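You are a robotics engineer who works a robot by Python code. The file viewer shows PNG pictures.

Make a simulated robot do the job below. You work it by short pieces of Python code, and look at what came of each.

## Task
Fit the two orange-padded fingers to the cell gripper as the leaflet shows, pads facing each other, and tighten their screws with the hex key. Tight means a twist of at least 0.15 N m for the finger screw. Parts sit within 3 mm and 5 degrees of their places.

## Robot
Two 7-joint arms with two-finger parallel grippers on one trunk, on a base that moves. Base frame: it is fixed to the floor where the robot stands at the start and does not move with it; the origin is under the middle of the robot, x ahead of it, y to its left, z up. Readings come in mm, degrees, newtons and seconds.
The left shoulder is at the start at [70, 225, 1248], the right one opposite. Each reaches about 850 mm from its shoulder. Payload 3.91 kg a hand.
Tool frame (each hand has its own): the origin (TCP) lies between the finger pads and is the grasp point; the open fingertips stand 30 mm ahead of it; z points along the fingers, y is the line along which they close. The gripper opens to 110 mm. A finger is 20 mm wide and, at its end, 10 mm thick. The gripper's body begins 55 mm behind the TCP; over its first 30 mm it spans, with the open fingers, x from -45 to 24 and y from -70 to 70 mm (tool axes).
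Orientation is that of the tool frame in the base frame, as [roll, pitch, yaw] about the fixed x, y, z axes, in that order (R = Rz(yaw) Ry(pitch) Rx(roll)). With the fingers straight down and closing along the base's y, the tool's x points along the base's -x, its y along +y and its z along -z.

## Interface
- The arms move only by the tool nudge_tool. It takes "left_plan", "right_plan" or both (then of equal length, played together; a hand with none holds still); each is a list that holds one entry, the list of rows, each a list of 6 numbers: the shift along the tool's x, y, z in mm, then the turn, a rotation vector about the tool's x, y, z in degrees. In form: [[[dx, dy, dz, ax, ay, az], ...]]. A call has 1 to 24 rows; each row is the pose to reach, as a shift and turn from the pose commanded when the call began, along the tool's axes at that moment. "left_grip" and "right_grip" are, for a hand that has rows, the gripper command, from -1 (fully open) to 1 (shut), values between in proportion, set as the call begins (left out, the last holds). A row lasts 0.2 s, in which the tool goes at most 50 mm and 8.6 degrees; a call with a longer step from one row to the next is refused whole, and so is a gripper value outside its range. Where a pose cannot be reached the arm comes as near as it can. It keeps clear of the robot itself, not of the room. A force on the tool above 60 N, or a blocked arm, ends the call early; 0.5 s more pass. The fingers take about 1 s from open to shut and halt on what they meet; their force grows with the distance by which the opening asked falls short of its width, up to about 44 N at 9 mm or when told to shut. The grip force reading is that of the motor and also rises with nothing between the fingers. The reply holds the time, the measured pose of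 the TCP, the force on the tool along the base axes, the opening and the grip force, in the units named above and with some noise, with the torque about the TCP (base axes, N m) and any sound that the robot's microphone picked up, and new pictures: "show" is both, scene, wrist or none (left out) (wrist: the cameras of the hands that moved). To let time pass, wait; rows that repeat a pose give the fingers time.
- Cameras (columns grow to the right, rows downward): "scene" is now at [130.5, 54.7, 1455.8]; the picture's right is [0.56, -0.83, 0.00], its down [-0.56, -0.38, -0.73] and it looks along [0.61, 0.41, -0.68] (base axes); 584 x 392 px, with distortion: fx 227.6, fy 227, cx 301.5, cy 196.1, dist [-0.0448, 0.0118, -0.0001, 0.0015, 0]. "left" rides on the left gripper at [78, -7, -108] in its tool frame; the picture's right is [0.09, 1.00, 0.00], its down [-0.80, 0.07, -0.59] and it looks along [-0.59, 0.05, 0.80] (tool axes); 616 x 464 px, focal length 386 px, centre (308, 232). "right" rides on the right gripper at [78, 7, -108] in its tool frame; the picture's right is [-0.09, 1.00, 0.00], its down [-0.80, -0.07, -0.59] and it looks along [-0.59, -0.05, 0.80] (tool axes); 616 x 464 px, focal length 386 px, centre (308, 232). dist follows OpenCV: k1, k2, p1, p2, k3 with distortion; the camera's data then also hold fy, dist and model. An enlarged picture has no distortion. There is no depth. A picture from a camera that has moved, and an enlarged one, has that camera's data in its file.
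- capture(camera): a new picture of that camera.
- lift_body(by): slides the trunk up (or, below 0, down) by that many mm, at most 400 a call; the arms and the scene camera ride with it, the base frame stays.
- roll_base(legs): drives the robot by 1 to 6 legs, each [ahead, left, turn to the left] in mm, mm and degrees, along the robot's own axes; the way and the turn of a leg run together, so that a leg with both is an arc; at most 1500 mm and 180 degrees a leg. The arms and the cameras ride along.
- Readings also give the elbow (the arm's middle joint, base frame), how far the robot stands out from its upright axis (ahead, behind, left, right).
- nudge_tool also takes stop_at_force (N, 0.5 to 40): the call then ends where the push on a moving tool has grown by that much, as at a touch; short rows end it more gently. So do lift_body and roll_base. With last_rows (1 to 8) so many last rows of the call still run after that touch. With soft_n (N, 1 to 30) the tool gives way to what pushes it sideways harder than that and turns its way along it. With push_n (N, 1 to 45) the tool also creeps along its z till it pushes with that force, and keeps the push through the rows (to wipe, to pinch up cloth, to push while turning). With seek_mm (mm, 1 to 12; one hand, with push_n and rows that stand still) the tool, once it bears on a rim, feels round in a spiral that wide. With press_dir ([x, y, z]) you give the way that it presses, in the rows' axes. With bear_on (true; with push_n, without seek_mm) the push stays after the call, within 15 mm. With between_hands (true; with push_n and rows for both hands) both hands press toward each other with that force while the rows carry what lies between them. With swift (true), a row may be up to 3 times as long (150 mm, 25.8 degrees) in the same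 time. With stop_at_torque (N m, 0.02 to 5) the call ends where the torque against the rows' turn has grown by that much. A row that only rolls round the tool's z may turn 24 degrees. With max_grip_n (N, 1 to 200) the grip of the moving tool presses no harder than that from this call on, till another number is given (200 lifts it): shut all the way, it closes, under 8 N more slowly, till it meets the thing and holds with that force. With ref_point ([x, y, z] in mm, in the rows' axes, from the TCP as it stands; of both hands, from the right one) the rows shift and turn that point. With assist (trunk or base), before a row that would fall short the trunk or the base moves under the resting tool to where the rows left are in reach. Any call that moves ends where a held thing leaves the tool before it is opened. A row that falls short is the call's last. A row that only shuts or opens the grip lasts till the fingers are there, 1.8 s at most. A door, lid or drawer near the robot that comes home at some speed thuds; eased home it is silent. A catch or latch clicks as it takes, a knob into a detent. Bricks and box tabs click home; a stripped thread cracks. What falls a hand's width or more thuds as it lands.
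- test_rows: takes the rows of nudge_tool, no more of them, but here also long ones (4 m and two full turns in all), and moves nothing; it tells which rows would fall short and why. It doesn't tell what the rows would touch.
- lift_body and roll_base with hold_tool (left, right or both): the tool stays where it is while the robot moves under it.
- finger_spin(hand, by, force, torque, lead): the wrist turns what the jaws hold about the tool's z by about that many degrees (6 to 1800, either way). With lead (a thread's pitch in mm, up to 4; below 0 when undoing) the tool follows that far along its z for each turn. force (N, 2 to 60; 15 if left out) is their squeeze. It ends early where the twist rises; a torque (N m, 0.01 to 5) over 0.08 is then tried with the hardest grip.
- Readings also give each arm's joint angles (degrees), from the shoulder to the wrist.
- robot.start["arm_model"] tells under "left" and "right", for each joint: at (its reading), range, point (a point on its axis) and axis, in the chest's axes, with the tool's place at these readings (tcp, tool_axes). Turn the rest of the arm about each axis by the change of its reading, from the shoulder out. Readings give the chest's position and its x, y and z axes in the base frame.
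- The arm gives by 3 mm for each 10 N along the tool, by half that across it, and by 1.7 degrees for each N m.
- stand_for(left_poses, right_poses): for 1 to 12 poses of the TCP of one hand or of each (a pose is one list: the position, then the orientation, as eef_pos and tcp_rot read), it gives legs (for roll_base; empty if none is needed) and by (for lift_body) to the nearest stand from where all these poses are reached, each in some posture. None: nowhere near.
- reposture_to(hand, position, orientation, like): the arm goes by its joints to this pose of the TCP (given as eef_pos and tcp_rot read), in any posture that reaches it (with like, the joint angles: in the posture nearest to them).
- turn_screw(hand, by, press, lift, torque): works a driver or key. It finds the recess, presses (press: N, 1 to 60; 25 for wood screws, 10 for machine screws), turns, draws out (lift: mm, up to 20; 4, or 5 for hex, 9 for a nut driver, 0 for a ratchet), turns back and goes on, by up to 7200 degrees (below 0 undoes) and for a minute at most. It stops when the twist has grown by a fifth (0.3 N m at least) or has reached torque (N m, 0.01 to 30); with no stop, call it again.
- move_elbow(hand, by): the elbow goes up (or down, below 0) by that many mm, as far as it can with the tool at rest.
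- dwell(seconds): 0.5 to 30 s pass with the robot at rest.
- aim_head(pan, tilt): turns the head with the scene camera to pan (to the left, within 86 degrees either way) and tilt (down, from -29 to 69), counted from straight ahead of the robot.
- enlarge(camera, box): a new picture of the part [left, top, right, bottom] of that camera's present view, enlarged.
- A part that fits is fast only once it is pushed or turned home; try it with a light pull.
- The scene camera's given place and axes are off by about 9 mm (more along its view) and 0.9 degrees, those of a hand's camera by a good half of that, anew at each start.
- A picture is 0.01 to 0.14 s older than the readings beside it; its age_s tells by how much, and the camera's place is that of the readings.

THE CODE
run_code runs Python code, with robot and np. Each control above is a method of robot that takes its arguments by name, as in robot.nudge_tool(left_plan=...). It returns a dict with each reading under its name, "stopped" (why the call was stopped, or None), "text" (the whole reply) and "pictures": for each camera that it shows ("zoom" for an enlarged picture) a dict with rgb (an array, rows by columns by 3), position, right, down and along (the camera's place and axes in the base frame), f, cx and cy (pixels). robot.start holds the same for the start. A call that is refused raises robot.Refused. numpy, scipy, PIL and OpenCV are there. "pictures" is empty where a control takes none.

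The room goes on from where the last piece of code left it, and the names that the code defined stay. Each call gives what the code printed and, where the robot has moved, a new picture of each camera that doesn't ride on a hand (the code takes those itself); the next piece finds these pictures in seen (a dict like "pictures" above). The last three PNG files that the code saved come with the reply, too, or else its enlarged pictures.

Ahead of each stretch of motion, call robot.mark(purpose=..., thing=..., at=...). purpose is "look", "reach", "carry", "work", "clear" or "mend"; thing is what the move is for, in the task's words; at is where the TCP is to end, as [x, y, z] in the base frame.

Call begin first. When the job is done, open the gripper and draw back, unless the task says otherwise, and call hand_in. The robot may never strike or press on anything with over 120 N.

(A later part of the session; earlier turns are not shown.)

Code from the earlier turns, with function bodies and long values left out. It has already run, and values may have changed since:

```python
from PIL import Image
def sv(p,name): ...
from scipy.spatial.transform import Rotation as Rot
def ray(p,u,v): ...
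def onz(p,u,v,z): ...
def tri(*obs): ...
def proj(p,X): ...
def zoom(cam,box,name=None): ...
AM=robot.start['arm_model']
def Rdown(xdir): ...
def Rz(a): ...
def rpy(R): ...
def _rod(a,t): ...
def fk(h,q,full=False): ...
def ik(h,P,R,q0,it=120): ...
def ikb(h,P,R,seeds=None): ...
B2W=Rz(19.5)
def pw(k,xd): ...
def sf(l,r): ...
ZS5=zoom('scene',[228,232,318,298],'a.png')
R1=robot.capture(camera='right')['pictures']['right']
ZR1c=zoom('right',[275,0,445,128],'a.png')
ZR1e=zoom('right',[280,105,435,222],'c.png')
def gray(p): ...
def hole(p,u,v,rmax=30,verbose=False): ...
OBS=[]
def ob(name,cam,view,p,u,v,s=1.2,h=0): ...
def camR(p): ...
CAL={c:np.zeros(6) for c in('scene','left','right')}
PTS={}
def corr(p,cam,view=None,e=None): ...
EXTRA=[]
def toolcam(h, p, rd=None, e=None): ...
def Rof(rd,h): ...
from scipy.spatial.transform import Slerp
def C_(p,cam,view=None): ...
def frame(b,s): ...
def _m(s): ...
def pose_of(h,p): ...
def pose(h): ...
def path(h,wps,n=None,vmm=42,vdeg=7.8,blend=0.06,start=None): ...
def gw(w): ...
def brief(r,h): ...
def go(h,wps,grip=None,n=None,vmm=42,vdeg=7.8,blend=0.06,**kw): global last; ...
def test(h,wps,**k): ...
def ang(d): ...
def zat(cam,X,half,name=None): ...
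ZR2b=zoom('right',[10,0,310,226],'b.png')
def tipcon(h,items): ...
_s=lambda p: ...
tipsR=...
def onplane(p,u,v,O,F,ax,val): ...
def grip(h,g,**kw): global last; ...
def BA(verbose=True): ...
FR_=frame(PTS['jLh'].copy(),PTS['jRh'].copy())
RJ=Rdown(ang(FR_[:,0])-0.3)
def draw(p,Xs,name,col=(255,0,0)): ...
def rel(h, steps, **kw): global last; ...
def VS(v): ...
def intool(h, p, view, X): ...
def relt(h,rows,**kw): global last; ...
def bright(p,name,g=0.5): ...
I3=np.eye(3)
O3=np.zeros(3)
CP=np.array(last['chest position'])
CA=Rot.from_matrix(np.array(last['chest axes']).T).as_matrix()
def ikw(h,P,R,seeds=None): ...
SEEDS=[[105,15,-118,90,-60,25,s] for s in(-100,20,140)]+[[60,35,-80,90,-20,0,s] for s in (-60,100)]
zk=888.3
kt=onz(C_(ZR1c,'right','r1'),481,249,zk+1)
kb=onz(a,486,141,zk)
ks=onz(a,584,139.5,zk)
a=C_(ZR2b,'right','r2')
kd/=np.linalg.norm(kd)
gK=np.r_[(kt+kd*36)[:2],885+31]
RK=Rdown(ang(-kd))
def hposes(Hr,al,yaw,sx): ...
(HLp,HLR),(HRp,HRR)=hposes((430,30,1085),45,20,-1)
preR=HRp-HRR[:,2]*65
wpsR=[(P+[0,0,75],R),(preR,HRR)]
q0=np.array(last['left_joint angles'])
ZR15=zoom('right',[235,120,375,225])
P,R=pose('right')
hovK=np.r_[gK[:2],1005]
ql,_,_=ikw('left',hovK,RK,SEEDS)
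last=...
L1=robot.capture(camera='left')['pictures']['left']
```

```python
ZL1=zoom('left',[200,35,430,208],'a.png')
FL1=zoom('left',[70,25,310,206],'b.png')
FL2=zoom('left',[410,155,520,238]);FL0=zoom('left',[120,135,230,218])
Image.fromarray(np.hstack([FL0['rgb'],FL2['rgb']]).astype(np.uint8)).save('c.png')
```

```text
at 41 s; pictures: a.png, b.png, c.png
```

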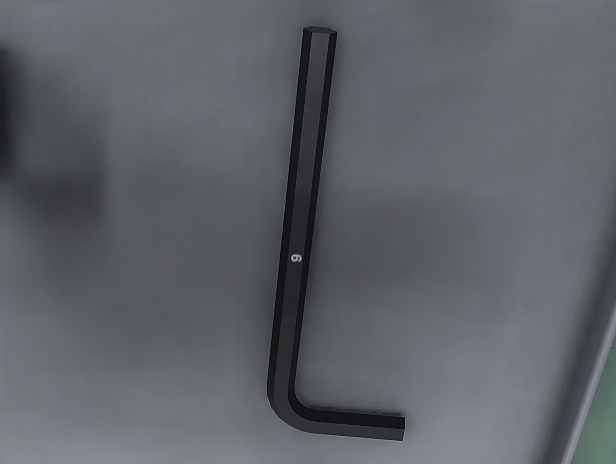

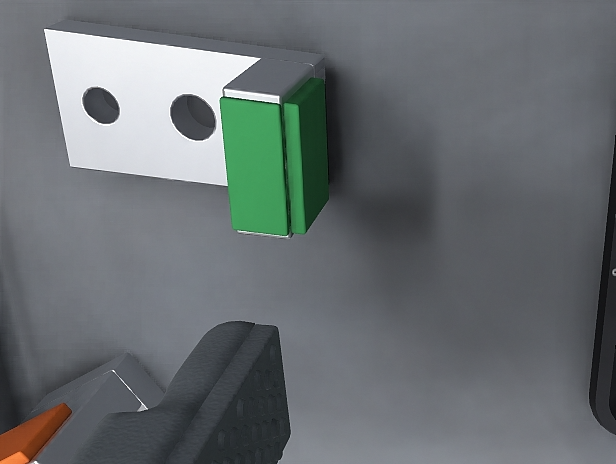

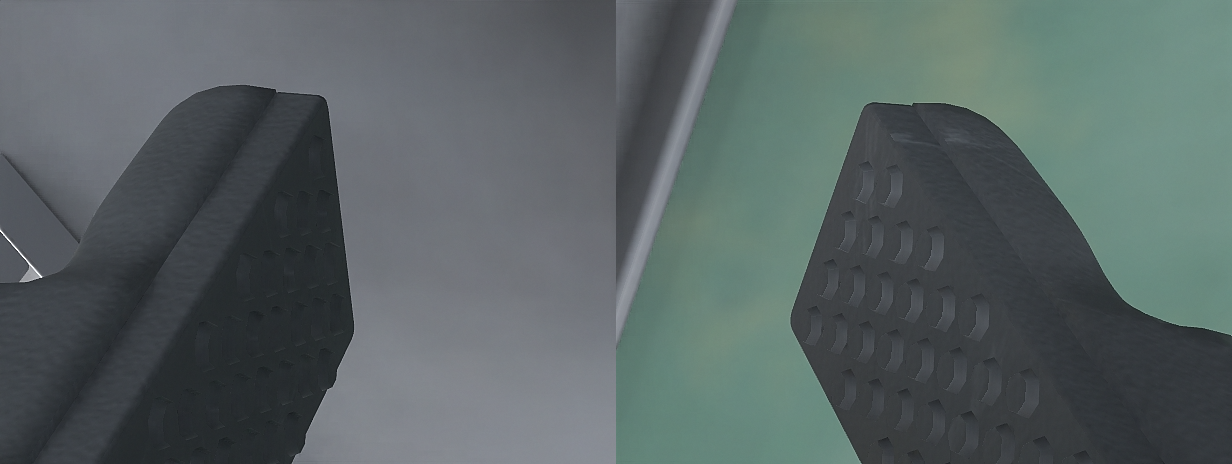

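```python
tipsL=[(_s(FL0),110,10,-1,(327,96)),(_s(FL0),110,-10,-1,(355,333)),(_s(FL2),110,10,1,(250,102)),(_s(FL2),110,-10,1,(173,322))]
bs={'right':(_s(R1),[(26,364),(140,357.5),(432.5,341.5),(560,334.5)]),'left':(_s(L1),[(87,312),(205,318),(476,331.5),(581,337)])}
for h in bs: print(h,[onplane(toolcam(h,bs[h][0]),*uv,O3,I3,0,22) for uv in bs[h][1]])
b0=np.array([onplane(toolcam('right',bs['right'][0]),*uv,O3,I3,0,22) for uv in bs['right'][1]])
def bothcon():
    items=[('right',)+i for i in tipsR]+[('left',)+i for i in tipsL];ws=sorted({(i[0],i[2]) for i in items})
    y1,y2,zs=(b0[3,1]-b0[0,1])/2,(b0[2,1]-b0[1,1])/2,b0[:,2].mean()
    def res(C,nu):
        a=[proj(toolcam(h,p,e=C[h]),[x+nu[0 if x>0 else 1],s*(w/2+nu[3]+nu[8+ws.index((h,w))]),30+nu[2]])-uv for h,p,w,x,s,uv in items]
        for h in bs:
            t=toolcam(h,bs[h][0],e=C[h]);a+=[3*(proj(t,[22+nu[4],y,zs+nu[5]])-uv) for y,uv in zip((-y1-nu[6],-y2-nu[7],y2+nu[7],y1+nu[6]),bs[h][1])]
        return np.concatenate(a)
    sg=np.r_[.5,.5,.5,1,3,3,3,3,[.1]*len(ws)];r0=res(CAL,0*sg);J=np.array([(res(CAL,np.eye(len(sg))[i]*sg[i]*.01)-r0)*100 for i in range(len(sg))]).T
    Wt=np.linalg.inv(np.linalg.cholesky(J@J.T+2**2*np.eye(len(r0))))
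    return lambda C,X: Wt@res(C,0*sg)
EXTRA[:]=[bothcon()]
ob('k6','left','l1',ZL1,296,258);ob('G2s','left','l1',FL1,101,105.5);ob('G2b','left','l1',FL1,193,117.5)
ob('kt','left','l1',ZL1,320,32);ob('kt','right','r1',ZR1c,482,250,s=1.5);ob('kt','scene','s1',ZS5,125,211,s=1.5)
BA(['l1','k6','kt','G2b','sR','jRh']);print(EXTRA[0](CAL,PTS))
a=C_(ZL1,'left','l1');zt=PTS['k6'][2];kt=onz(a,320,32,zt);kb=onz(a,281,425,zt);ks=onz(a,404,434,zt)
print(kt,kb,ks,ang(kb-kt),np.linalg.norm(kb-kt),np.linalg.norm(kb-ks),[intool('left',ZL1,'l1',X) for X in (kt,kb)])
```

```text
right [array([ 22.  , -47.58, -63.12]), array([ 22.  , -26.15, -63.06]), array([ 22.  ,  25.87, -63.05]), array([ 22.  ,  47.27, -63.04])]
left [array([ 22.  , -43.14, -63.38]), array([ 22.  , -21.7 , -63.23]), array([ 22.  ,  30.61, -62.78]), array([ 22.  ,  52.1 , -62.67])]
mean 0.58 worst [('RBL', 's0', 2.4), ('Bc2', 's1', 2.3), ('LFR', 's0', 2.1), ('RFR', 's0', 2.0)]
scene [ 2.86  3.09 13.86 -0.17 -0.61 -0.3 ] +- [1.42 1.4  1.42 0.13 0.13 0.11]
left [-5.09  0.65 -3.48 -0.05  0.42  0.37] +- [0.25 0.54 0.85 0.12 0.08 0.06]
right [ 2.27 -2.56  1.8  -0.25 -0.01 -0.05] +- [0.25 0.52 0.83 0.11 0.08 0.05]
l1 [ 0.68  1.81 -0.02 -0.11  0.08 -0.06]
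G2b [553.46 481.04 894.86] [0.39 0.47 1.  ]
jRh [684.47 309.67 984.24] [0.51 0.54 1.03]
k6 [544.67 577.61 891.89] [0.51 0.64 1.27]
kt [500.8  560.56 891.04] [0.59 0.7  2.3 ]
sR [697.43 518.14 912.89] [0.5  0.55 1.03]
[ 0.79 -0.45  0.31  0.75  0.05 -0.39  0.03 -0.77 -0.4  -0.52 -0.7   0.31
  0.16  0.54  0.11 -0.37  0.21 -0.13 -0.01  0.05 -0.29 -0.01  0.02  0.02
  0.02  0.27  0.37  0.12  0.46  0.09 -0.31 -0.22  0.33 -0.08 -0.01  0.46
 -0.23  0.22]
[500.72 560.44 891.89] [585.52 594.05 891.89] [573.97 623.14 891.89] 21.62233659879478 91.21294037609405 31.29808198442673 [array([ 36.68,  -0.09, 112.96]), array([-54.54,  -0.21, 113.1 ])]
at 41 s; pictures: none, as the robot has not moved
```

```python
KEY0=(kt.copy(),kb.copy(),ks.copy())
relt('left',[[0,0,z] for z in (10,30,52,70,80,82)],left_grip=gw(24))
ZL2=zoom('left',[170,40,470,266]);bright(ZL2,'a.png',.8)
print([proj(C_(ZL2,'left'),X) for X in (kt,PTS['k6'])])
ZS21=zoom('scene',[210,228,280,275],'b.png')
```

```text
t 42.0 stopped None | pos [535.1, 573.6, 922.5] rot [179.9, -0.2, -158.3] F [-0.4, 0.6, 0.0] M [-0.01, 0.0, 0.02] w 24.6 gf 0.0 q [105.1, 30.6, -120.8, 103.9, -64.7, 7.2, 161.1]
   >> left joints allow a turn about the tool's z of: [340.0, -10.0]
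   moved (tool axes) [-1.99 -0.9  79.93] now [535.69 572.4  923.73]
[array([332.73, 110.2 ]), array([304.21, 334.81])]
at 42 s; pictures: scene, a.png, b.png
```

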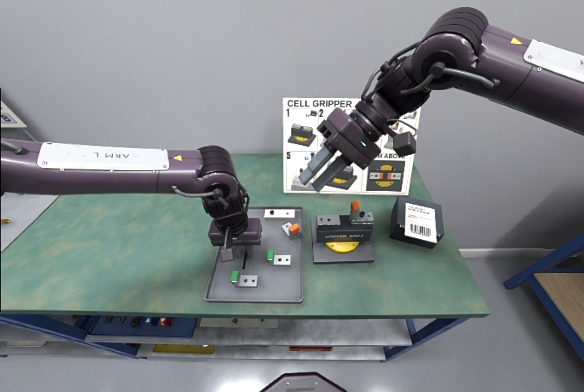

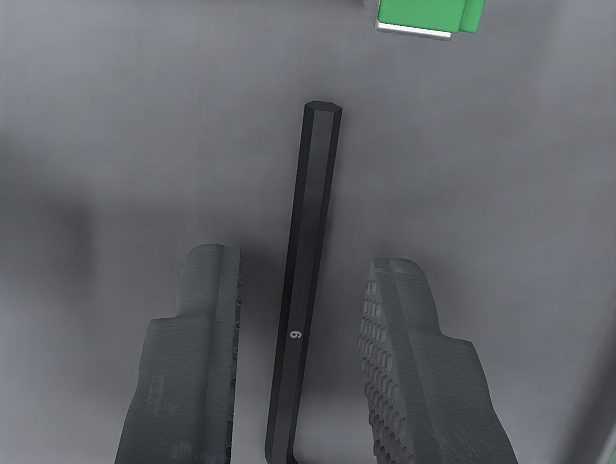

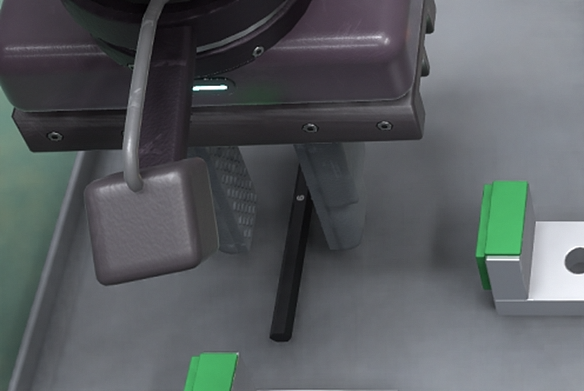

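```python
ob('k6','left','l2',ZL2,295.5,334.5);ob('kt','left','l2',ZL2,323,110)
relt('left',[[0.5,0,z] for z in (2.5,4.5,6,7,7.6)],stop_at_force=4)
Pk,Rk=pose('left');Pk_eef=np.array(last['left_eef_pos'])
ZL3=zoom('left',[200,70,440,250]);bright(ZL3,'a.png',.8)
tc=toolcam('left',ZL3)
```

```text
t 43.2 stopped None | pos [534.2, 574.5, 915.3] rot [-179.8, -0.2, -158.1] F [-0.3, 1.0, -0.1] M [0.01, 0.03, 0.0] w 24.6 gf 0.1 q [104.2, 30.4, -121.1, 103.5, -64.1, 6.5, 160.8]
   >> left joints allow a turn about the tool's z of: [340.0, -10.0]
   moved (tool axes) [1.44 0.61 6.7 ] now [534.1  572.41 917.04]
at 43 s; pictures: scene, a.png
```

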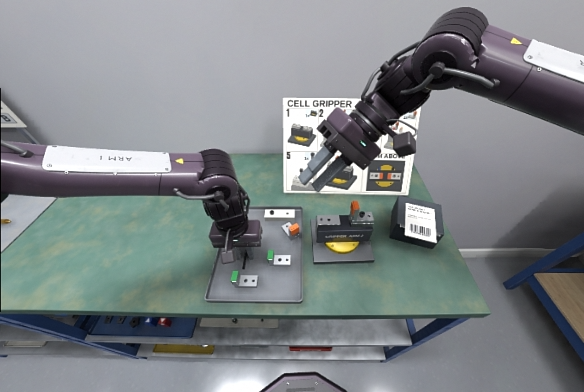

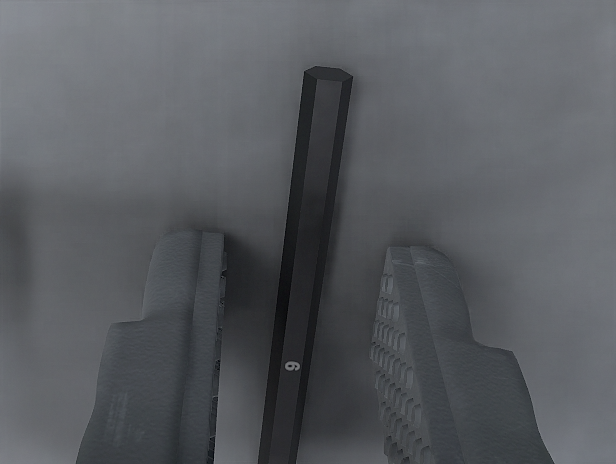

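```python
print(np.linalg.norm(kt-PTS['k6']))
for z in (22,24,26,28):
    a_,b_=onz(tc,329,80,z),onz(tc,292.5,366,z);print(z,a_,b_,np.linalg.norm(a_-b_))
OBS[:]=[o for o in OBS if not(o[0]=='kt' and o[2] in('r1','s1'))]
ob('k6','left','l3',ZL3,292.5,366);ob('kt','left','l3',ZL3,329,80)
BA(['l1','l2','l3','k6','kt']);print(intool('left',ZL3,'l3',PTS['k6']),intool('left',ZL3,'l3',PTS['kt']))
```

```text
47.1850195049372
22 [37.23 -0.22 22.  ] [-8.87 -0.59 22.  ] 46.10090451157451
24 [36.6  -0.04 24.  ] [-10.19  -0.42  24.  ] 46.793184144715866
26 [35.97  0.14 26.  ] [-11.51  -0.25  26.  ] 47.485463777857206
28 [35.34  0.32 28.  ] [-12.83  -0.07  28.  ] 48.17774341099856
mean 0.58 worst [('RBL', 's0', 2.4), ('Bc2', 's1', 2.2), ('LFR', 's0', 2.1), ('RFR', 's0', 2.0)]
scene [ 3.01  3.11 14.09 -0.17 -0.6  -0.32] +- [1.42 1.4  1.42 0.12 0.13 0.11]
left [-5.07  0.62 -3.47 -0.06  0.42  0.37] +- [0.25 0.53 0.83 0.12 0.08 0.06]
right [ 2.25 -2.58  1.79 -0.24 -0.01 -0.05] +- [0.25 0.51 0.81 0.11 0.08 0.05]
l1 [ 0.3   1.62  0.18 -0.1   0.04 -0.06]
l2 [ 1.05 -0.02 -0.12  0.    0.06  0.01]
l3 [ 0.46  0.65  0.13 -0.04  0.03 -0.  ]
k6 [544.62 576.94 892.27] [0.48 0.54 1.18]
kt [500.97 560.03 891.27] [0.84 0.76 3.81]
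[-10.9   -0.26  25.07] [35.91  0.15 26.2 ]
at 43 s; pictures: none, as the robot has not moved
```

```python
relt('left',[[0,0,.5]]*6,left_grip=1,max_grip_n=22)
ZL4=zoom('left',[170,60,470,286]);bright(ZL4,'a.png',.7)
Pk,Rk=pose('left');Pk_eef=np.array(last['left_eef_pos'])
```

```text
t 45.6 stopped None | pos [534.4, 572.9, 915.0] rot [-179.9, -0.2, -158.1] F [0.1, 0.8, -0.4] M [-0.04, -0.02, 0.0] w 5.9 gf 23.1 q [104.0, 30.5, -121.0, 103.5, -64.1, 6.3, 160.8]
   >> left_mean force: [-0.12, -0.24, 0.49]
   >> right_mean force: [0.09, 0.21, -0.18]
   >> left joints allow a turn about the tool's z of: [340.0, -10.0]
   moved (tool axes) [-0.17 -0.19  1.76] now [534.33 572.29 915.29]
at 46 s; pictures: scene, a.png
```

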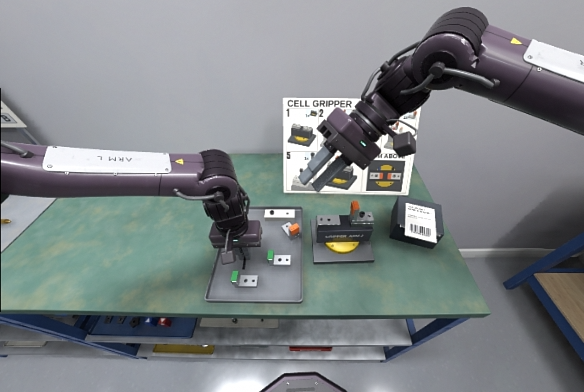

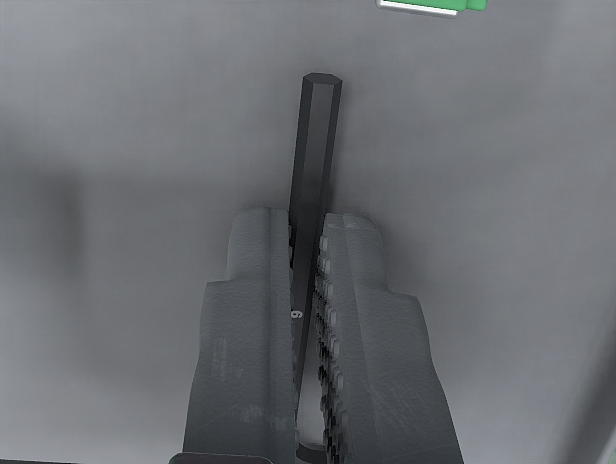

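```python
robot.mark(purpose="carry",thing="hex key",at=list(HLp))
wps=[(Pk+[0,0,60],Rk),(HLp,HLR)];test('left',wps,vmm=36)
go('left',wps,vmm=36)
R16=robot.capture(camera='right')['pictures']['right'];sv(R16,'a.png')
ZL5=zoom('left',[170,60,470,286]);bright(ZL5,'b.png',.7)
Hc=HLp+HLR[:,2]*27.5
ZS22=zat('scene',Hc-HLR[:,0]*35,55,'c.png')
```

```text
every row is in reach
t 48.8 stopped None | pos [534.9, 486.3, 1103.6] rot [179.8, 45.1, 131.5] F [0.4, 0.0, 1.0] M [-0.01, 0.03, 0.0] w 5.9 gf 22.7 q [117.8, 60.5, -111.9, 130.9, -37.3, 9.5, 96.8]
   >> left joints allow a turn about the tool's z of: [270.0, -70.0]
   cam-pose [ 536.71  484.12 1102.6 ] err [-0.39  0.43 -1.84] rot err [ 0.09 -0.16 -0.24]
at 49 s; pictures: scene, a.png, b.png, c.png
```

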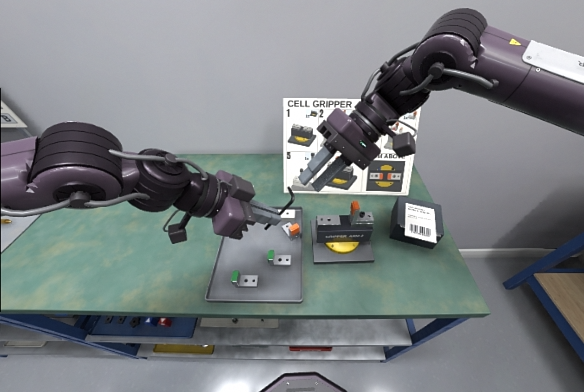

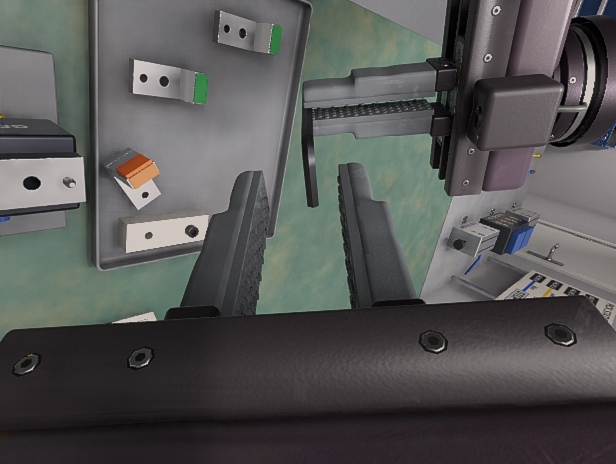

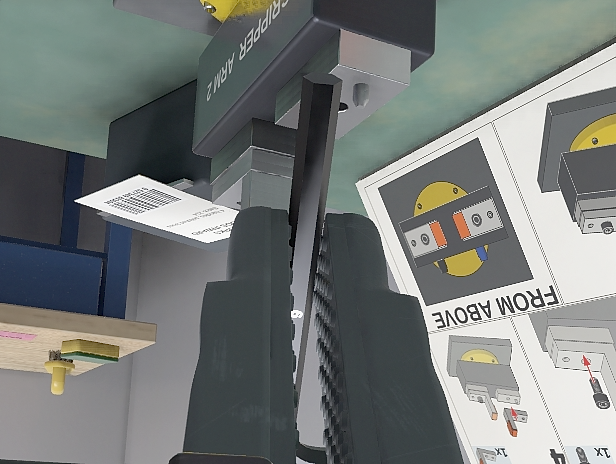

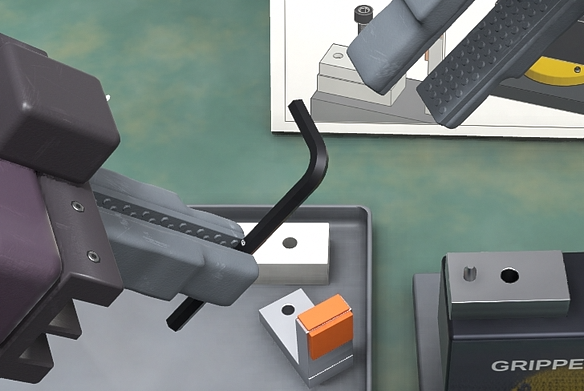

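```python
tc=toolcam('left',ZL5)
for z in (23.5,24.5,25.5):
    a_,b_=onz(tc,321.5,83,z),onz(tc,296,314,z);print(z,a_,b_,np.linalg.norm(a_-b_))
KL=np.array([[36.3,0,27.5],[-10.7,0,27.5],[-54.7,0,27.5],[-54.7,31.5,27.5]])
PL,RL=pose('left');PR,RR=pose('right');KW=PL+KL@RL.T;print((KW-PR)@RR)
ZR16=zoom('right',[210,65,410,215]);draw(C_(ZR16,'right'),KW,'a.png');print([proj(C_(ZR16,'right'),X) for X in KW])
draw(C_(ZS22,'scene'),list(KW)+[PR+RR@np.array([x,y,30]) for x in(-10,10) for y in(-14.5,14.5)],'b.png');print([proj(C_(ZS22,'scene'),X) for X in KW])
```

```text
23.5 [36.84 -0.65 23.5 ] [-10.21  -0.35  23.5 ] 47.05109170297788
24.5 [36.53 -0.57 24.5 ] [-10.87  -0.26  24.5 ] 47.40050448396163
25.5 [36.21 -0.48 25.5 ] [-11.53  -0.17  25.5 ] 47.749917264945374
[[  1.03   0.06 159.32]
 [  1.09   0.16 112.32]
 [  1.15   0.25  68.32]
 [-30.35   0.25  68.28]]
[array([291.84,  76.57]), array([290.48, 152.68]), array([288.7 , 251.94]), array([306.18, 422.34])]
[array([177.34, 325.05]), array([253.41, 245.58]), array([329.65, 165.93]), array([300.08, 108.84])]
at 49 s; pictures: a.png, b.png
```

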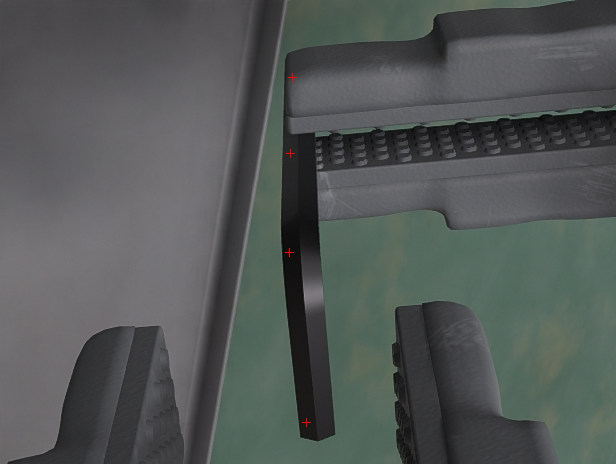

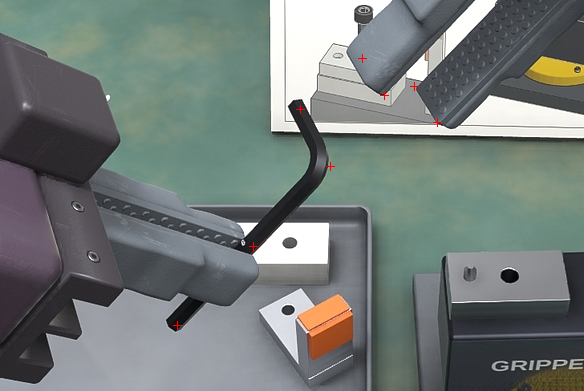

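```python
X,e=tri((C_(ZR16,'right'),317.5,433),(C_(ZS22,'scene'),295.5,103));print((X-PR)@RR,e)
print(onz(toolcam('right',ZR16),317.5,433,68.3))
robot.mark(purpose="reach",thing="hex key",at=list(PR+RR@[-.8,2,69]))
relt('right',[[-.8*min(1,z/30),2*min(1,z/30),z] for z in (7,22,39,54,64,68)])
ZR17=zoom('right',[170,80,450,291]);bright(ZR17,'a.png',.7)
ZS23=zat('scene',Hc-HLR[:,0]*25,45,'b.png')
ZL6=zoom('left',[170,90,470,316]);bright(ZL6,'c.png',.7)
```

```text
[-32.47   2.04  67.92] [0.01, 0.01]
[-32.7    2.02  68.3 ]
t 51.1 stopped None | pos [574.4, 443.8, 1122.1] rot [134.9, 0.1, -138.5] F [0.8, -0.3, 0.0] M [0.01, 0.0, -0.01] w 28.1 gf 0.0 q [101.4, 41.3, -92.0, 102.9, -55.6, 39.5, 148.4]
   >> right joints allow a turn about the tool's z of: [30.0, -350.0]
   moved (tool axes) [-0.39  4.02 68.23] now [ 574.7   443.62 1124.61]
at 51 s; pictures: scene, a.png, b.png, c.png
```

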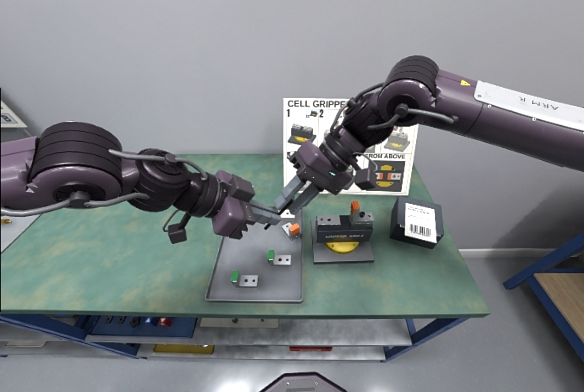

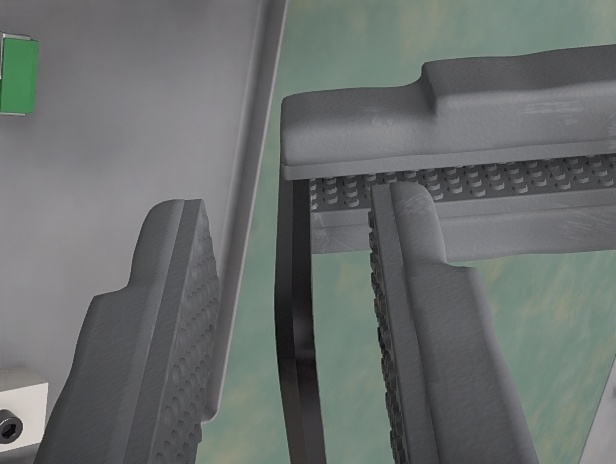

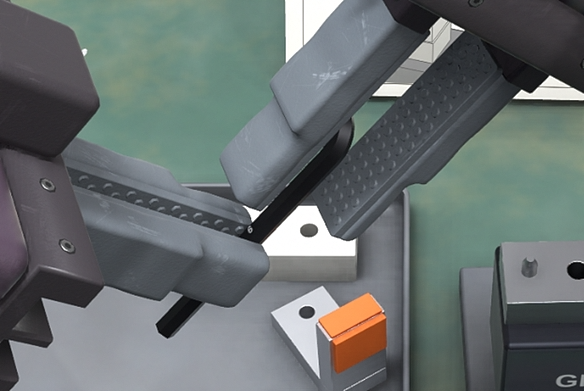

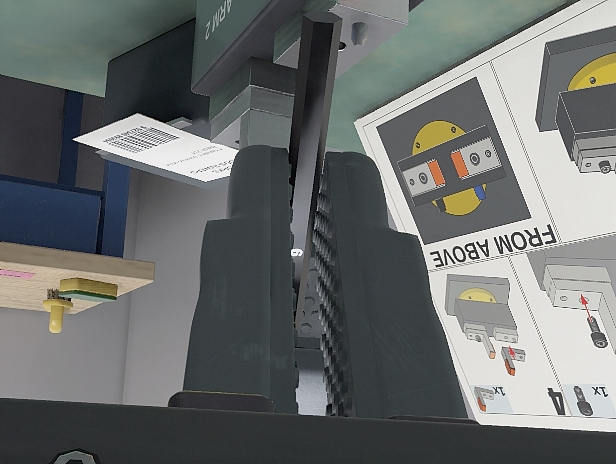

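```python
ZR17b=zoom('right',[170,110,450,321]);tc=toolcam('right',ZR17b)
M=[[0,0,z] for z in(0,10,20,30,44)]+[[-31.5,0,0],[-15,0,0]]+[[x,y,z] for x in(-3.4,3.4) for y in(3,40) for z in(44.8,64.8)]
p=dict(tc);p['rgb']=255*(ZR17b['rgb']/255.)**.7;draw(p,M,'a.png')
PR,RR=pose('right');ZS24=zat('scene',Hc-HLR[:,0]*25,28)
draw(C_(ZS24,'scene'),[PR+RR@np.array(m) for m in [[x,y,30] for x in(-10,10) for y in(-14.5,14.5)]+[[0,0,z] for z in(0,15,30,45,91)]],'b.png')
```

```text
at 51 s; pictures: a.png, b.png
```

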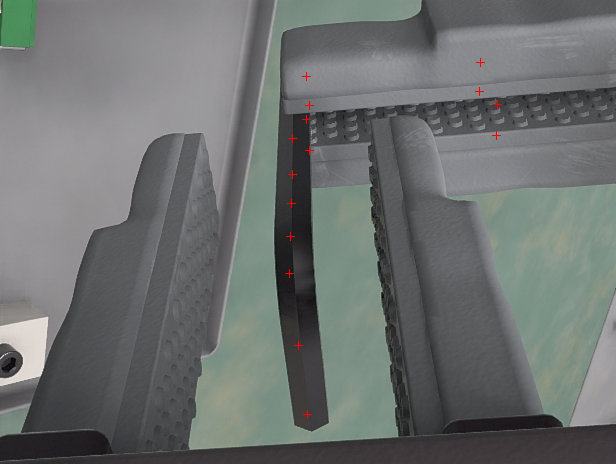

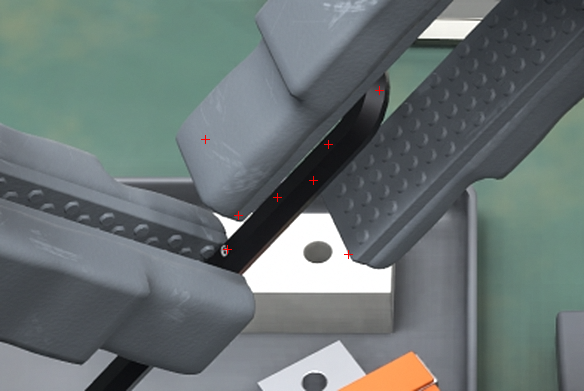

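```python
relt('right',[[-.6,.5,0]]*4,right_grip=1)
if 3<last['right_width']<8:
    robot.mark(purpose="clear",thing="hex key",at=list(PL-RL[:,2]*45))
    grip('left',gw(24),max_grip_n=200);brief(last,'right')
    HO=(pose('left'),pose('right'))
ZR18=zoom('right',[170,110,450,321]);bright(ZR18,'a.png',.7)
FB=frame(PTS['Bb'].copy(),PTS['Bs'].copy());RB=Rdown(53.05)
waitL=np.r_[(B2W@[690,420,0])[:2],1100]
PL,RL=pose('left');wpsL=[(PL-RL[:,2]*40,RL),(waitL,Rdown(75))];test('left',wpsL)
```

```text
t 52.4 stopped None | pos [574.6, 443.6, 1122.2] rot [134.9, 0.0, -138.5] F [-0.5, -0.1, 0.7] M [-0.03, 0.01, -0.01] w 5.2 gf 44.2 q [101.4, 41.1, -92.0, 102.7, -55.7, 39.6, 148.4]
   >> left_mean force: [-0.31, 0.23, -0.07]
   >> right_mean force: [0.26, -0.1, 0.21]
   >> right joints allow a turn about the tool's z of: [30.0, -350.0]
   moved (tool axes) [-1.19 -0.81  0.52] now [ 575.73  444.26 1123.67]
t 53.4 stopped None | pos [535.3, 486.8, 1103.2] rot [180.0, 45.0, 131.8] F [-0.1, -0.3, -0.6] M [-0.02, 0.02, -0.01] w 23.8 gf 0.0 q [117.7, 60.5, -111.9, 130.8, -37.3, 9.5, 96.9]
   >> left_mean force: [-0.02, -0.45, 0.49]
   >> right_mean force: [-0.07, 0.4, 0.35]
   >> left joints allow a turn about the tool's z of: [270.0, -70.0]
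t 53.4 stopped None | pos [574.6, 443.6, 1122.1] rot [134.9, 0.0, -138.5] F [-0.2, 0.1, 1.1] M [0.01, 0.01, 0.0] w 5.2 gf 44.2 q [101.4, 41.1, -92.0, 102.7, -55.7, 39.6, 148.4]
   >> left_mean force: [-0.02, -0.45, 0.49]
   >> right_mean force: [-0.07, 0.4, 0.35]
   >> left joints allow a turn about the tool's z of: [270.0, -70.0]
every row is in reach
at 53 s; pictures: scene, a.png
```

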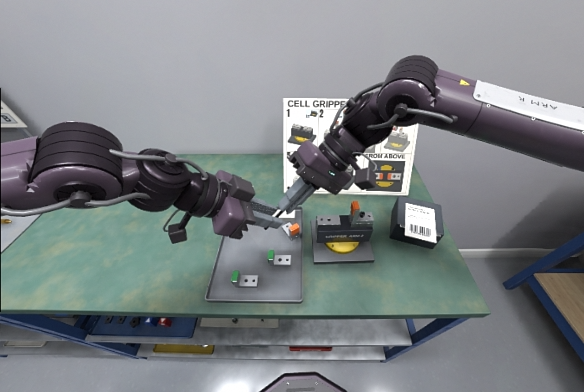

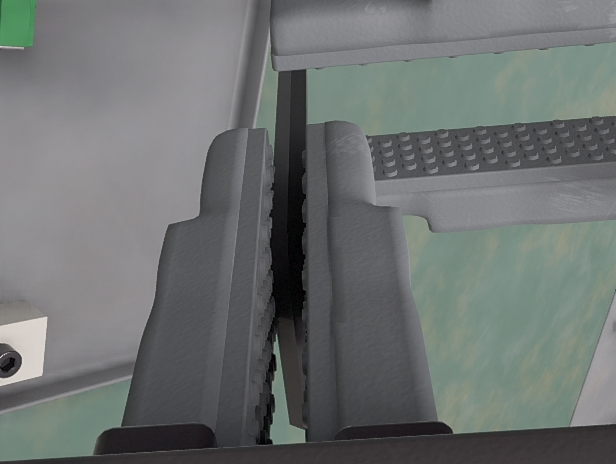

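```python
def go2(rl,rr,**kw):
    global last
    n=max(len(rl),len(rr));rl=rl+[rl[-1]]*(n-len(rl));rr=rr+[rr[-1]]*(n-len(rr))
    t=robot.test_rows(left_plan=[rl],right_plan=[rr])['text'];print(n,t)
    if 'every row' not in t: return None
    last=robot.nudge_tool(left_plan=[rl],right_plan=[rr],**kw);brief(last,'left');brief(last,'right');print(pose('left')[0],pose('right')[0]);return last
PR,RR=pose('right');headR=PTS['jRh']+[0,0,10+3.5+8]
hovR=headR+[0,0,91+42]+FR_@[1,0,0]
robot.mark(purpose="carry",thing="hex key",at=list(headR+[0,0,97]))
rl=path('left',wpsL,vmm=32);rr=[[0.]*6]*2+path('right',[((PR+hovR)/2+[0,0,16],Slerp([0,1],Rot.from_matrix([RR,RJ]))(0.5).as_matrix()),(hovR,RJ)])
print(np.array([FR_.T@(PR+RR@np.array(r[:3])+RR@Rot.from_rotvec(np.radians(r[3:])).apply([0,0,91])-PTS['jRh']) for r in rr]).round(0))
go2(rl,rr,left_grip=gw(48))
ZR19=zoom('right',[215,50,395,185]);bright(ZR19,'a.png',.7)
ZS25=zoom('scene',[320,160,420,227],'b.png')
```

```text
[[-225.  -75.   75.]
 [-225.  -75.   75.]
 [-215.  -73.   75.]
 [-194.  -70.   76.]
 [-172.  -66.   76.]
 [-151.  -61.   77.]
 [-129.  -55.   78.]
 [-107.  -48.   78.]
 [ -86.  -40.   75.]
 [ -64.  -31.   71.]
 [ -43.  -22.   68.]
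 [ -23.  -12.   66.]
 [  -6.   -4.   64.]
 [   1.   -0.   64.]]
14 every row is in reach
t 56.7 stopped None | pos [508.7, 626.6, 1098.8] rot [-179.8, 0.2, 75.2] F [-0.4, -0.3, -0.2] M [0.0, -0.02, -0.01] w 47.9 gf 0.1 q [136.1, 38.3, -126.3, 110.7, -73.3, 30.7, 28.7]
   >> left joints allow a turn about the tool's z of: [200.0, -140.0]
   >> right joints allow a turn about the tool's z of: [110.0, -240.0]
t 56.7 stopped None | pos [684.1, 306.7, 1136.7] rot [-179.9, -0.3, -69.0] F [-0.4, 0.2, -0.7] M [0.01, 0.0, -0.01] w 5.2 gf 43.6 q [140.0, 27.6, -131.2, 99.3, -70.0, 39.8, 63.8]
   >> left joints allow a turn about the tool's z of: [200.0, -140.0]
   >> right joints allow a turn about the tool's z of: [110.0, -240.0]
[ 508.21  625.28 1100.37] [ 685.36  306.99 1137.84]
at 57 s; pictures: scene, a.png, b.png
```

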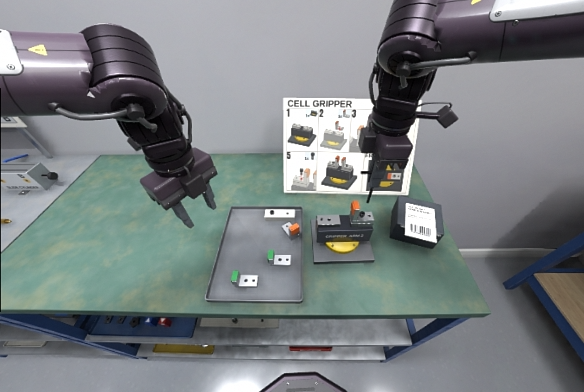

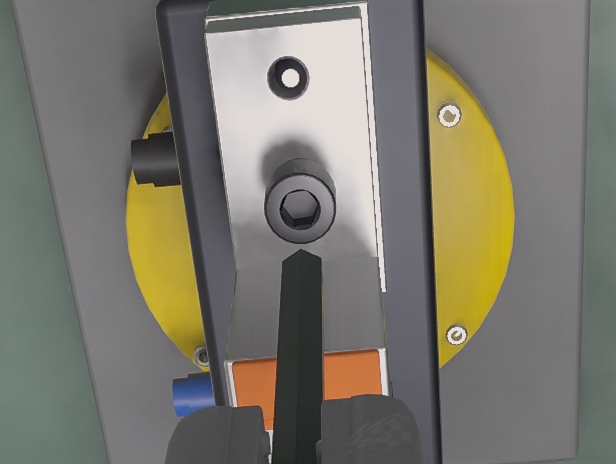

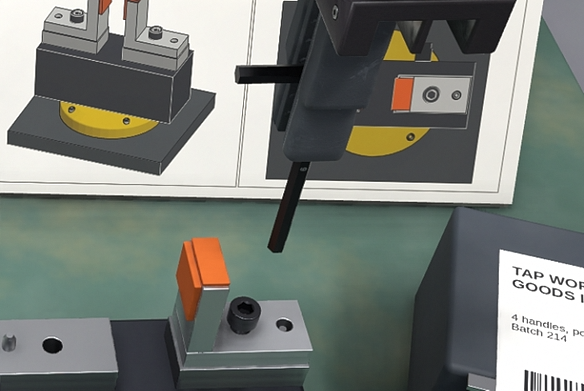

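```python
ZR19b=zoom('right',[272,92,336,140]);bright(ZR19b,'a.png',.7)
ZS26=zoom('scene',[340,188,390,222]);bright(ZS26,'b.png',.7)
tc=toolcam('right',ZR19)
print('tip',[onz(tc,*uv,90.5) for uv in[(301,249),(282,262),(321,259)]])
zf=pose('right')[0][2]-996
for z in (zf-1,zf,zf+1): print(z,'head',onz(tc,300,208,z-11.5),'pin',onz(tc,290,78,z+2.7),'w',np.linalg.norm(onz(tc,205,34,z)-onz(tc,361,16,z)))
```

```text
tip [array([ 4.6 , -0.05, 90.5 ]), array([ 2.81, -3.15, 90.5 ]), array([ 2.76,  2.85, 90.5 ])]
140.8389430201139 head [ -2.58  -1.36 129.34] pin [ 16.13  -1.51 143.54] w 27.29459565470567
141.8389430201139 head [ -2.93  -1.41 130.34] pin [ 15.87  -1.55 144.54] w 27.405610145311343
142.8389430201139 head [ -3.28  -1.45 131.34] pin [ 15.62  -1.59 145.54] w 27.516624635917022
at 57 s; pictures: a.png, b.png
```

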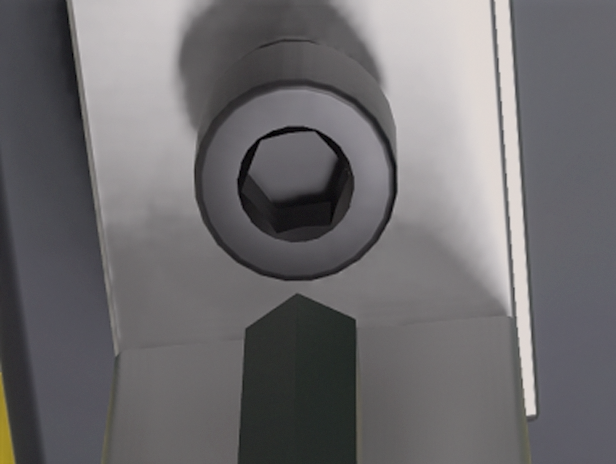

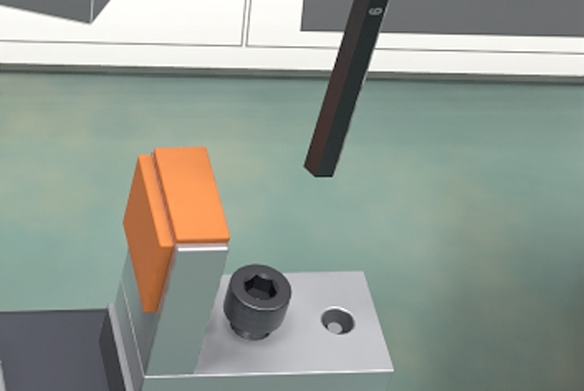

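```python
relt('right',[[-3.85*t,-.7*t,34*t,0,0,-32*t] for t in (.12,.35,.58,.8,.94,1)])
ZR20=zoom('right',[250,75,356,155]);bright(ZR20,'a.png',.7)
ZS27=zoom('scene',[340,192,390,226]);bright(ZS27,'b.png',.7)
```

```text
t 58.3 stopped None | pos [681.9, 311.4, 1105.2] rot [179.9, 0.0, -37.1] F [-0.6, 0.3, -1.4] M [0.02, -0.01, -0.02] w 5.2 gf 44.6 q [136.5, 28.0, -131.4, 100.8, -66.8, 36.0, 34.6]
   >> right joints allow a turn about the tool's z of: [140.0, -210.0]
   moved (tool axes) [-5.86  0.02 30.88] now [ 683.34  312.33 1106.93]
at 58 s; pictures: scene, a.png, b.png
```

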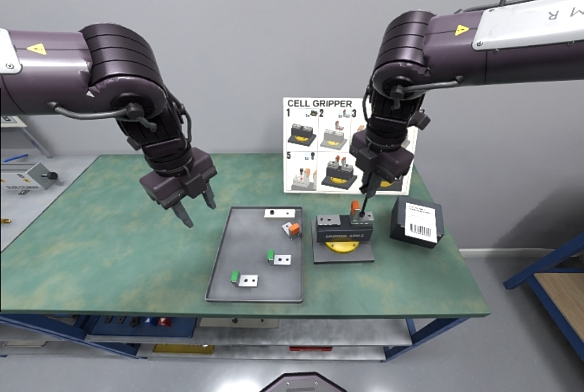

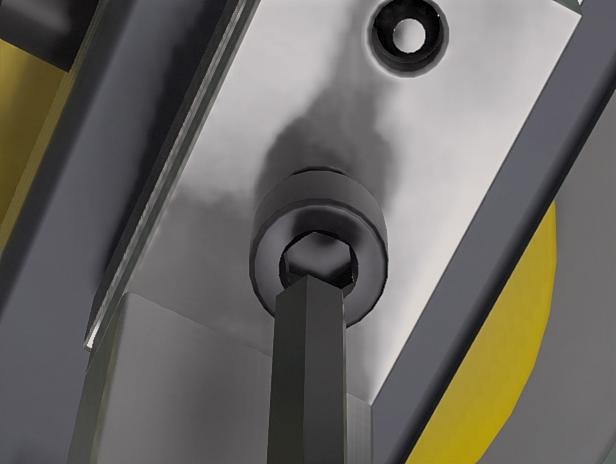

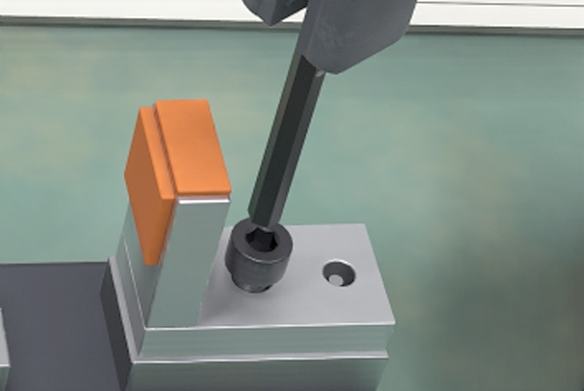

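```python
a,s=C_(ZR20,'right'),C_(ZS27,'scene')
tp,e1=tri((a,310,311),(s,262,220));hd,e2=tri((a,318.5,268),(s,262,243));print(tp,hd,e1,e2,hd-tp,(hd-tp)@pose('right')[1])
```

```text
[ 683.73  311.26 1014.44] [ 684.12  309.91 1006.88] [1.14, 1.14] [1.16, 1.16] [ 0.4  -1.35 -7.56] [1.13 0.85 7.56]
at 58 s; pictures: none, as the robot has not moved
```

```python
relt('right',[[.7,.5,2],[1.0,.8,3]])
robot.mark(purpose="work",thing="finger screw",at=list(pose('right')[0]-[0,0,11]))
last=robot.turn_screw(hand='right',by=1800,press=10,lift=5,torque=0.28);brief(last,'right')
ZR21=zoom('right',[230,60,380,173]);bright(ZR21,'a.png',.7)
ZS28=zoom('scene',[340,192,390,226]);bright(ZS28,'b.png',.7)
```

```text
t 59.0 stopped None | pos [683.8, 310.5, 1101.9] rot [179.9, 0.0, -37.1] F [-0.4, -0.8, 0.7] M [-0.04, -0.03, 0.0] w 5.2 gf 43.8 q [136.1, 28.1, -131.5, 100.7, -66.6, 35.7, 34.6]
   >> right joints allow a turn about the tool's z of: [140.0, -210.0]
   moved (tool axes) [1.4  1.2  4.79] now [ 683.74  310.53 1102.13]
t 127.4 stopped None | pos [684.2, 311.4, 1103.4] rot [179.1, 0.0, -146.9] F [0.4, -1.0, 0.1] M [-0.01, -0.01, 0.0] w 5.2 gf 44.3 q [121.0, 35.1, -110.1, 96.8, -84.9, 25.0, 137.7]
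   >> turned: 61.0
at 127 s; pictures: scene, a.png, b.png
```

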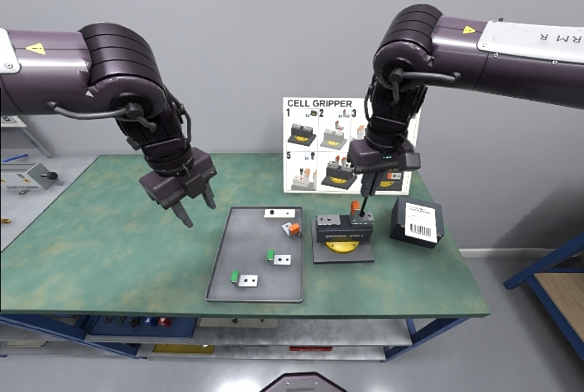

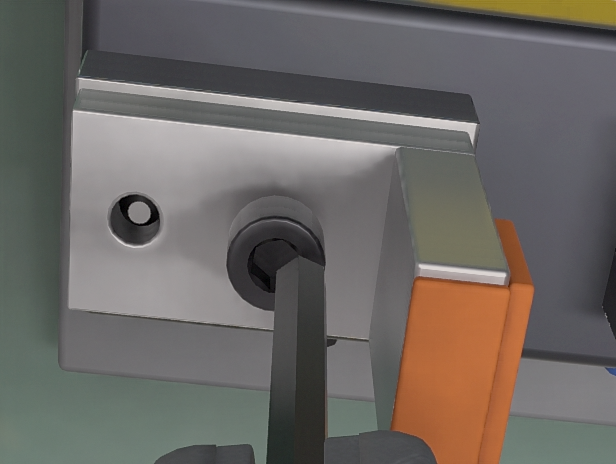

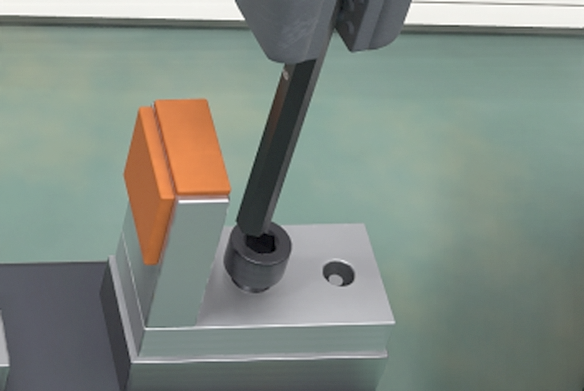

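```python
print(last['text'])
ZR22=zoom('right',[262,90,342,150]);bright(ZR22,'a.png',.6)
ZS29=zoom('scene',[348,204,378,224]);bright(ZS29,'b.png',.6)
ZS30=zoom('scene',[325,140,425,227],'c.png')
tc=toolcam('right',ZR21);print('tip',[onz(tc,*uv,90.5) for uv in[(299,256),(276,271),(324,267)]]);print(pose('right'))
```

```text
time: 127.4
left_eef_pos: [508.6, 627.0, 1099.3]
left_tcp_rot: [-179.8, 0.2, 75.2]
left_force: [-0.3, -0.3, -0.1]
left_moment: [0.0, -0.04, 0.01]
left_width: 47.9
left_grasp_force: 0.0
left_joint angles: [136.3, 38.4, -126.3, 110.8, -73.4, 30.8, 28.6]
left_elbow: [243.0, 744.9, 1419.6]
right_eef_pos: [684.2, 311.4, 1103.4]
right_tcp_rot: [179.1, 0.0, -146.9]
right_force: [0.4, -1.0, 0.1]
right_moment: [-0.01, -0.01, 0.0]
right_width: 5.2
right_grasp_force: 44.3
right_joint angles: [121.0, 35.1, -110.1, 96.8, -84.9, 25.0, 137.7]
right_elbow: [574.0, 35.0, 1374.0]
trunk travel left (down, up): [-743.0, 197.0]
robot x, y, heading: [158.9, 278.5, 21.9]
stands out: [550.0, 265.0, 476.0, 457.0]
chest position: [165.0, 279.8, 1248.0]
chest axes: [[0.9261, 0.3773, -0.0043], [-0.3773, 0.9261, -0.0002], [0.0039, 0.0018, 1.0]]
head pan, tilt: [-3.0, 46.1]
turned: 61.0
tip [array([ 4.68, -0.11, 90.5 ]), array([ 2.97, -3.23, 90.5 ]), array([ 2.96,  2.93, 90.5 ])]
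(array([ 683.53,  311.78, 1104.24]), array([[-0.84, -0.55, -0.01],
       [-0.55,  0.84,  0.01],
       [-0.  ,  0.02, -1.  ]]))
at 127 s; pictures: a.png, b.png, c.png
```

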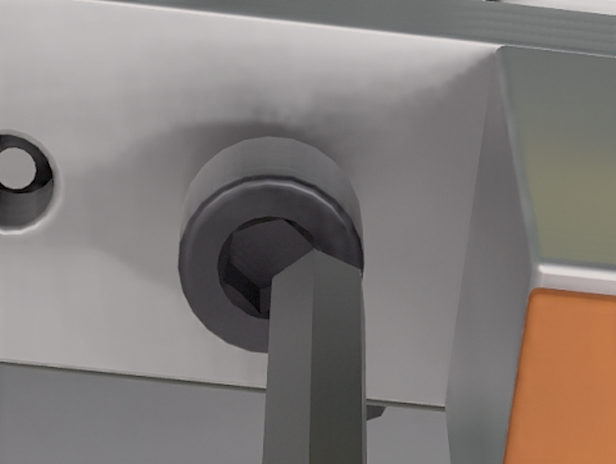

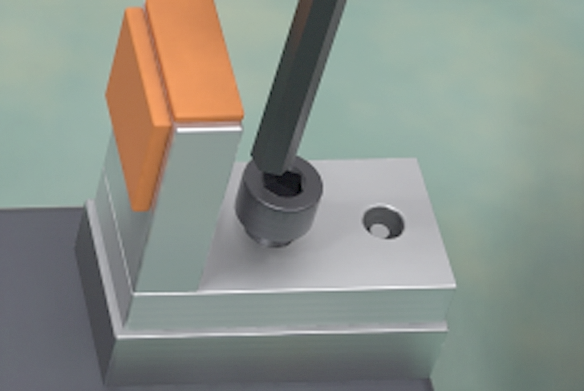

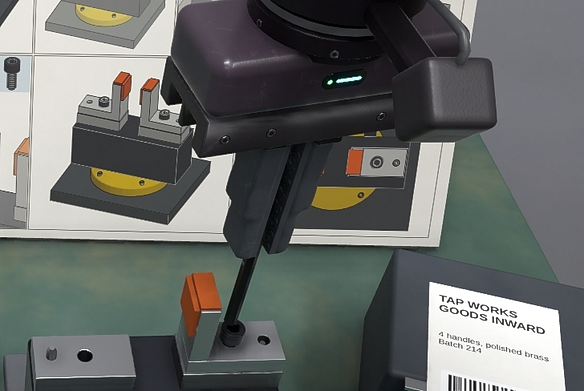

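```python
a,s=C_(ZR22,'right'),C_(ZS29,'scene')
tp,e1=tri((a,317,297),(s,273,163));hd,e2=tri((a,270,268),(s,283,181));print(tp,hd,e1,e2,hd-tp,(hd-tp)@pose('right')[1])
TIP=np.array([1.2,-.13,90.5])
def rollrows(dtip,angle,level=True,step=23,lift=0,first=7):
    # tip shift (world), roll about z, set upright
    P,R=pose('right');Rl=Rdown(ang(R[:,0])) if level else R
    sg=np.sign(angle);n=int(np.ceil((abs(angle)-first-6)/step));As=[sg*first]+list(np.linspace(sg*first,angle-sg*6,n+1)[1:])+[angle]
    rows=[]
    for i,A in enumerate(As):
        Ri=Rl@Rz(A);t=(i+1)/len(As);tip=P+R@TIP+np.array(dtip)*min(1,t*1.3)
        rows.append([float(x) for x in np.r_[R.T@(tip-Ri@TIP-P),np.degrees(Rot.from_matrix(R.T@Ri).as_rotvec())]])
    return rows
rows=rollrows((hd-tp)*[1,1,0],-227.5);print(np.array(rows));print(robot.test_rows(right_plan=[rows])['text'])
```

```text
[ 681.75  311.84 1013.42] [ 683.56  309.24 1007.54] [0.3, 0.3] [0.09, 0.09] [ 1.82 -2.6  -5.88] [-0.1  -3.26  5.83]
[[  -0.03    1.24    0.01    0.91    0.08   -7.  ]
 [   0.14    1.31    0.01    0.89    0.25  -28.45]
 [   0.45    1.28    0.01    0.84    0.42  -49.9 ]
 [   0.85    1.12    0.01    0.77    0.59  -71.35]
 [   1.29    0.79    0.      0.68    0.76  -92.8 ]
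 [   1.7     0.29   -0.01    0.56    0.93 -114.25]
 [   2.03   -0.35   -0.02    0.41    1.09 -135.7 ]
 [   2.22   -1.09   -0.03    0.21    1.26 -157.15]
 [   2.26   -1.88   -0.04   -0.03    1.42 -178.59]
 [   2.14   -2.39   -0.05    0.27   -1.27  159.95]
 [   1.87   -2.75   -0.05    0.45   -1.09  138.5 ]
 [   1.77   -2.83   -0.05    0.5    -1.04  132.5 ]]
right hand would fall short: row 10, 11, 12 (row 10: joint 5, 7 at its end (1 is at the shoulder); short by 1.0 mm and 124.0 degrees; another posture of the arm reaches the last pose; with assist the robot looks for a place from which the rows are in reach)
at 127 s; pictures: scene
```

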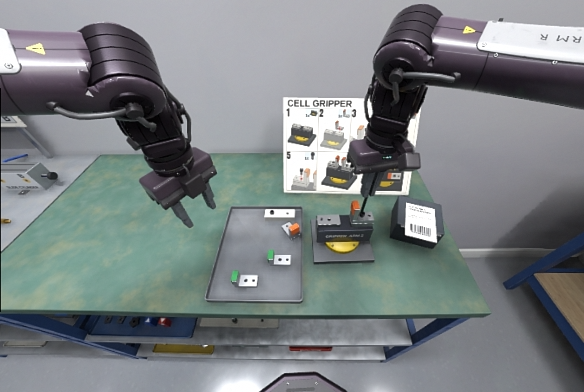

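```python
def unwrap(rows):
    prev=np.zeros(3);out=[]
    for r in rows:
        v=np.array(r[3:]);alt=v-360*v/max(1e-9,np.linalg.norm(v))
        if np.linalg.norm(alt-prev)<np.linalg.norm(v-prev): v=alt
        out.append(list(r[:3])+[float(x) for x in v]);prev=v
    return out
rows=unwrap(rollrows((hd-tp)*[1,1,0],-227.5));print(np.array(rows)[-4:]);print(robot.test_rows(right_plan=[rows])['text'])
```

```text
[[   2.26   -1.88   -0.04   -0.03    1.42 -178.59]
 [   2.14   -2.39   -0.05   -0.33    1.58 -200.04]
 [   1.87   -2.75   -0.05   -0.72    1.74 -221.49]
 [   1.77   -2.83   -0.05   -0.85    1.79 -227.49]]
every row is in reach
at 127 s; pictures: scene
```

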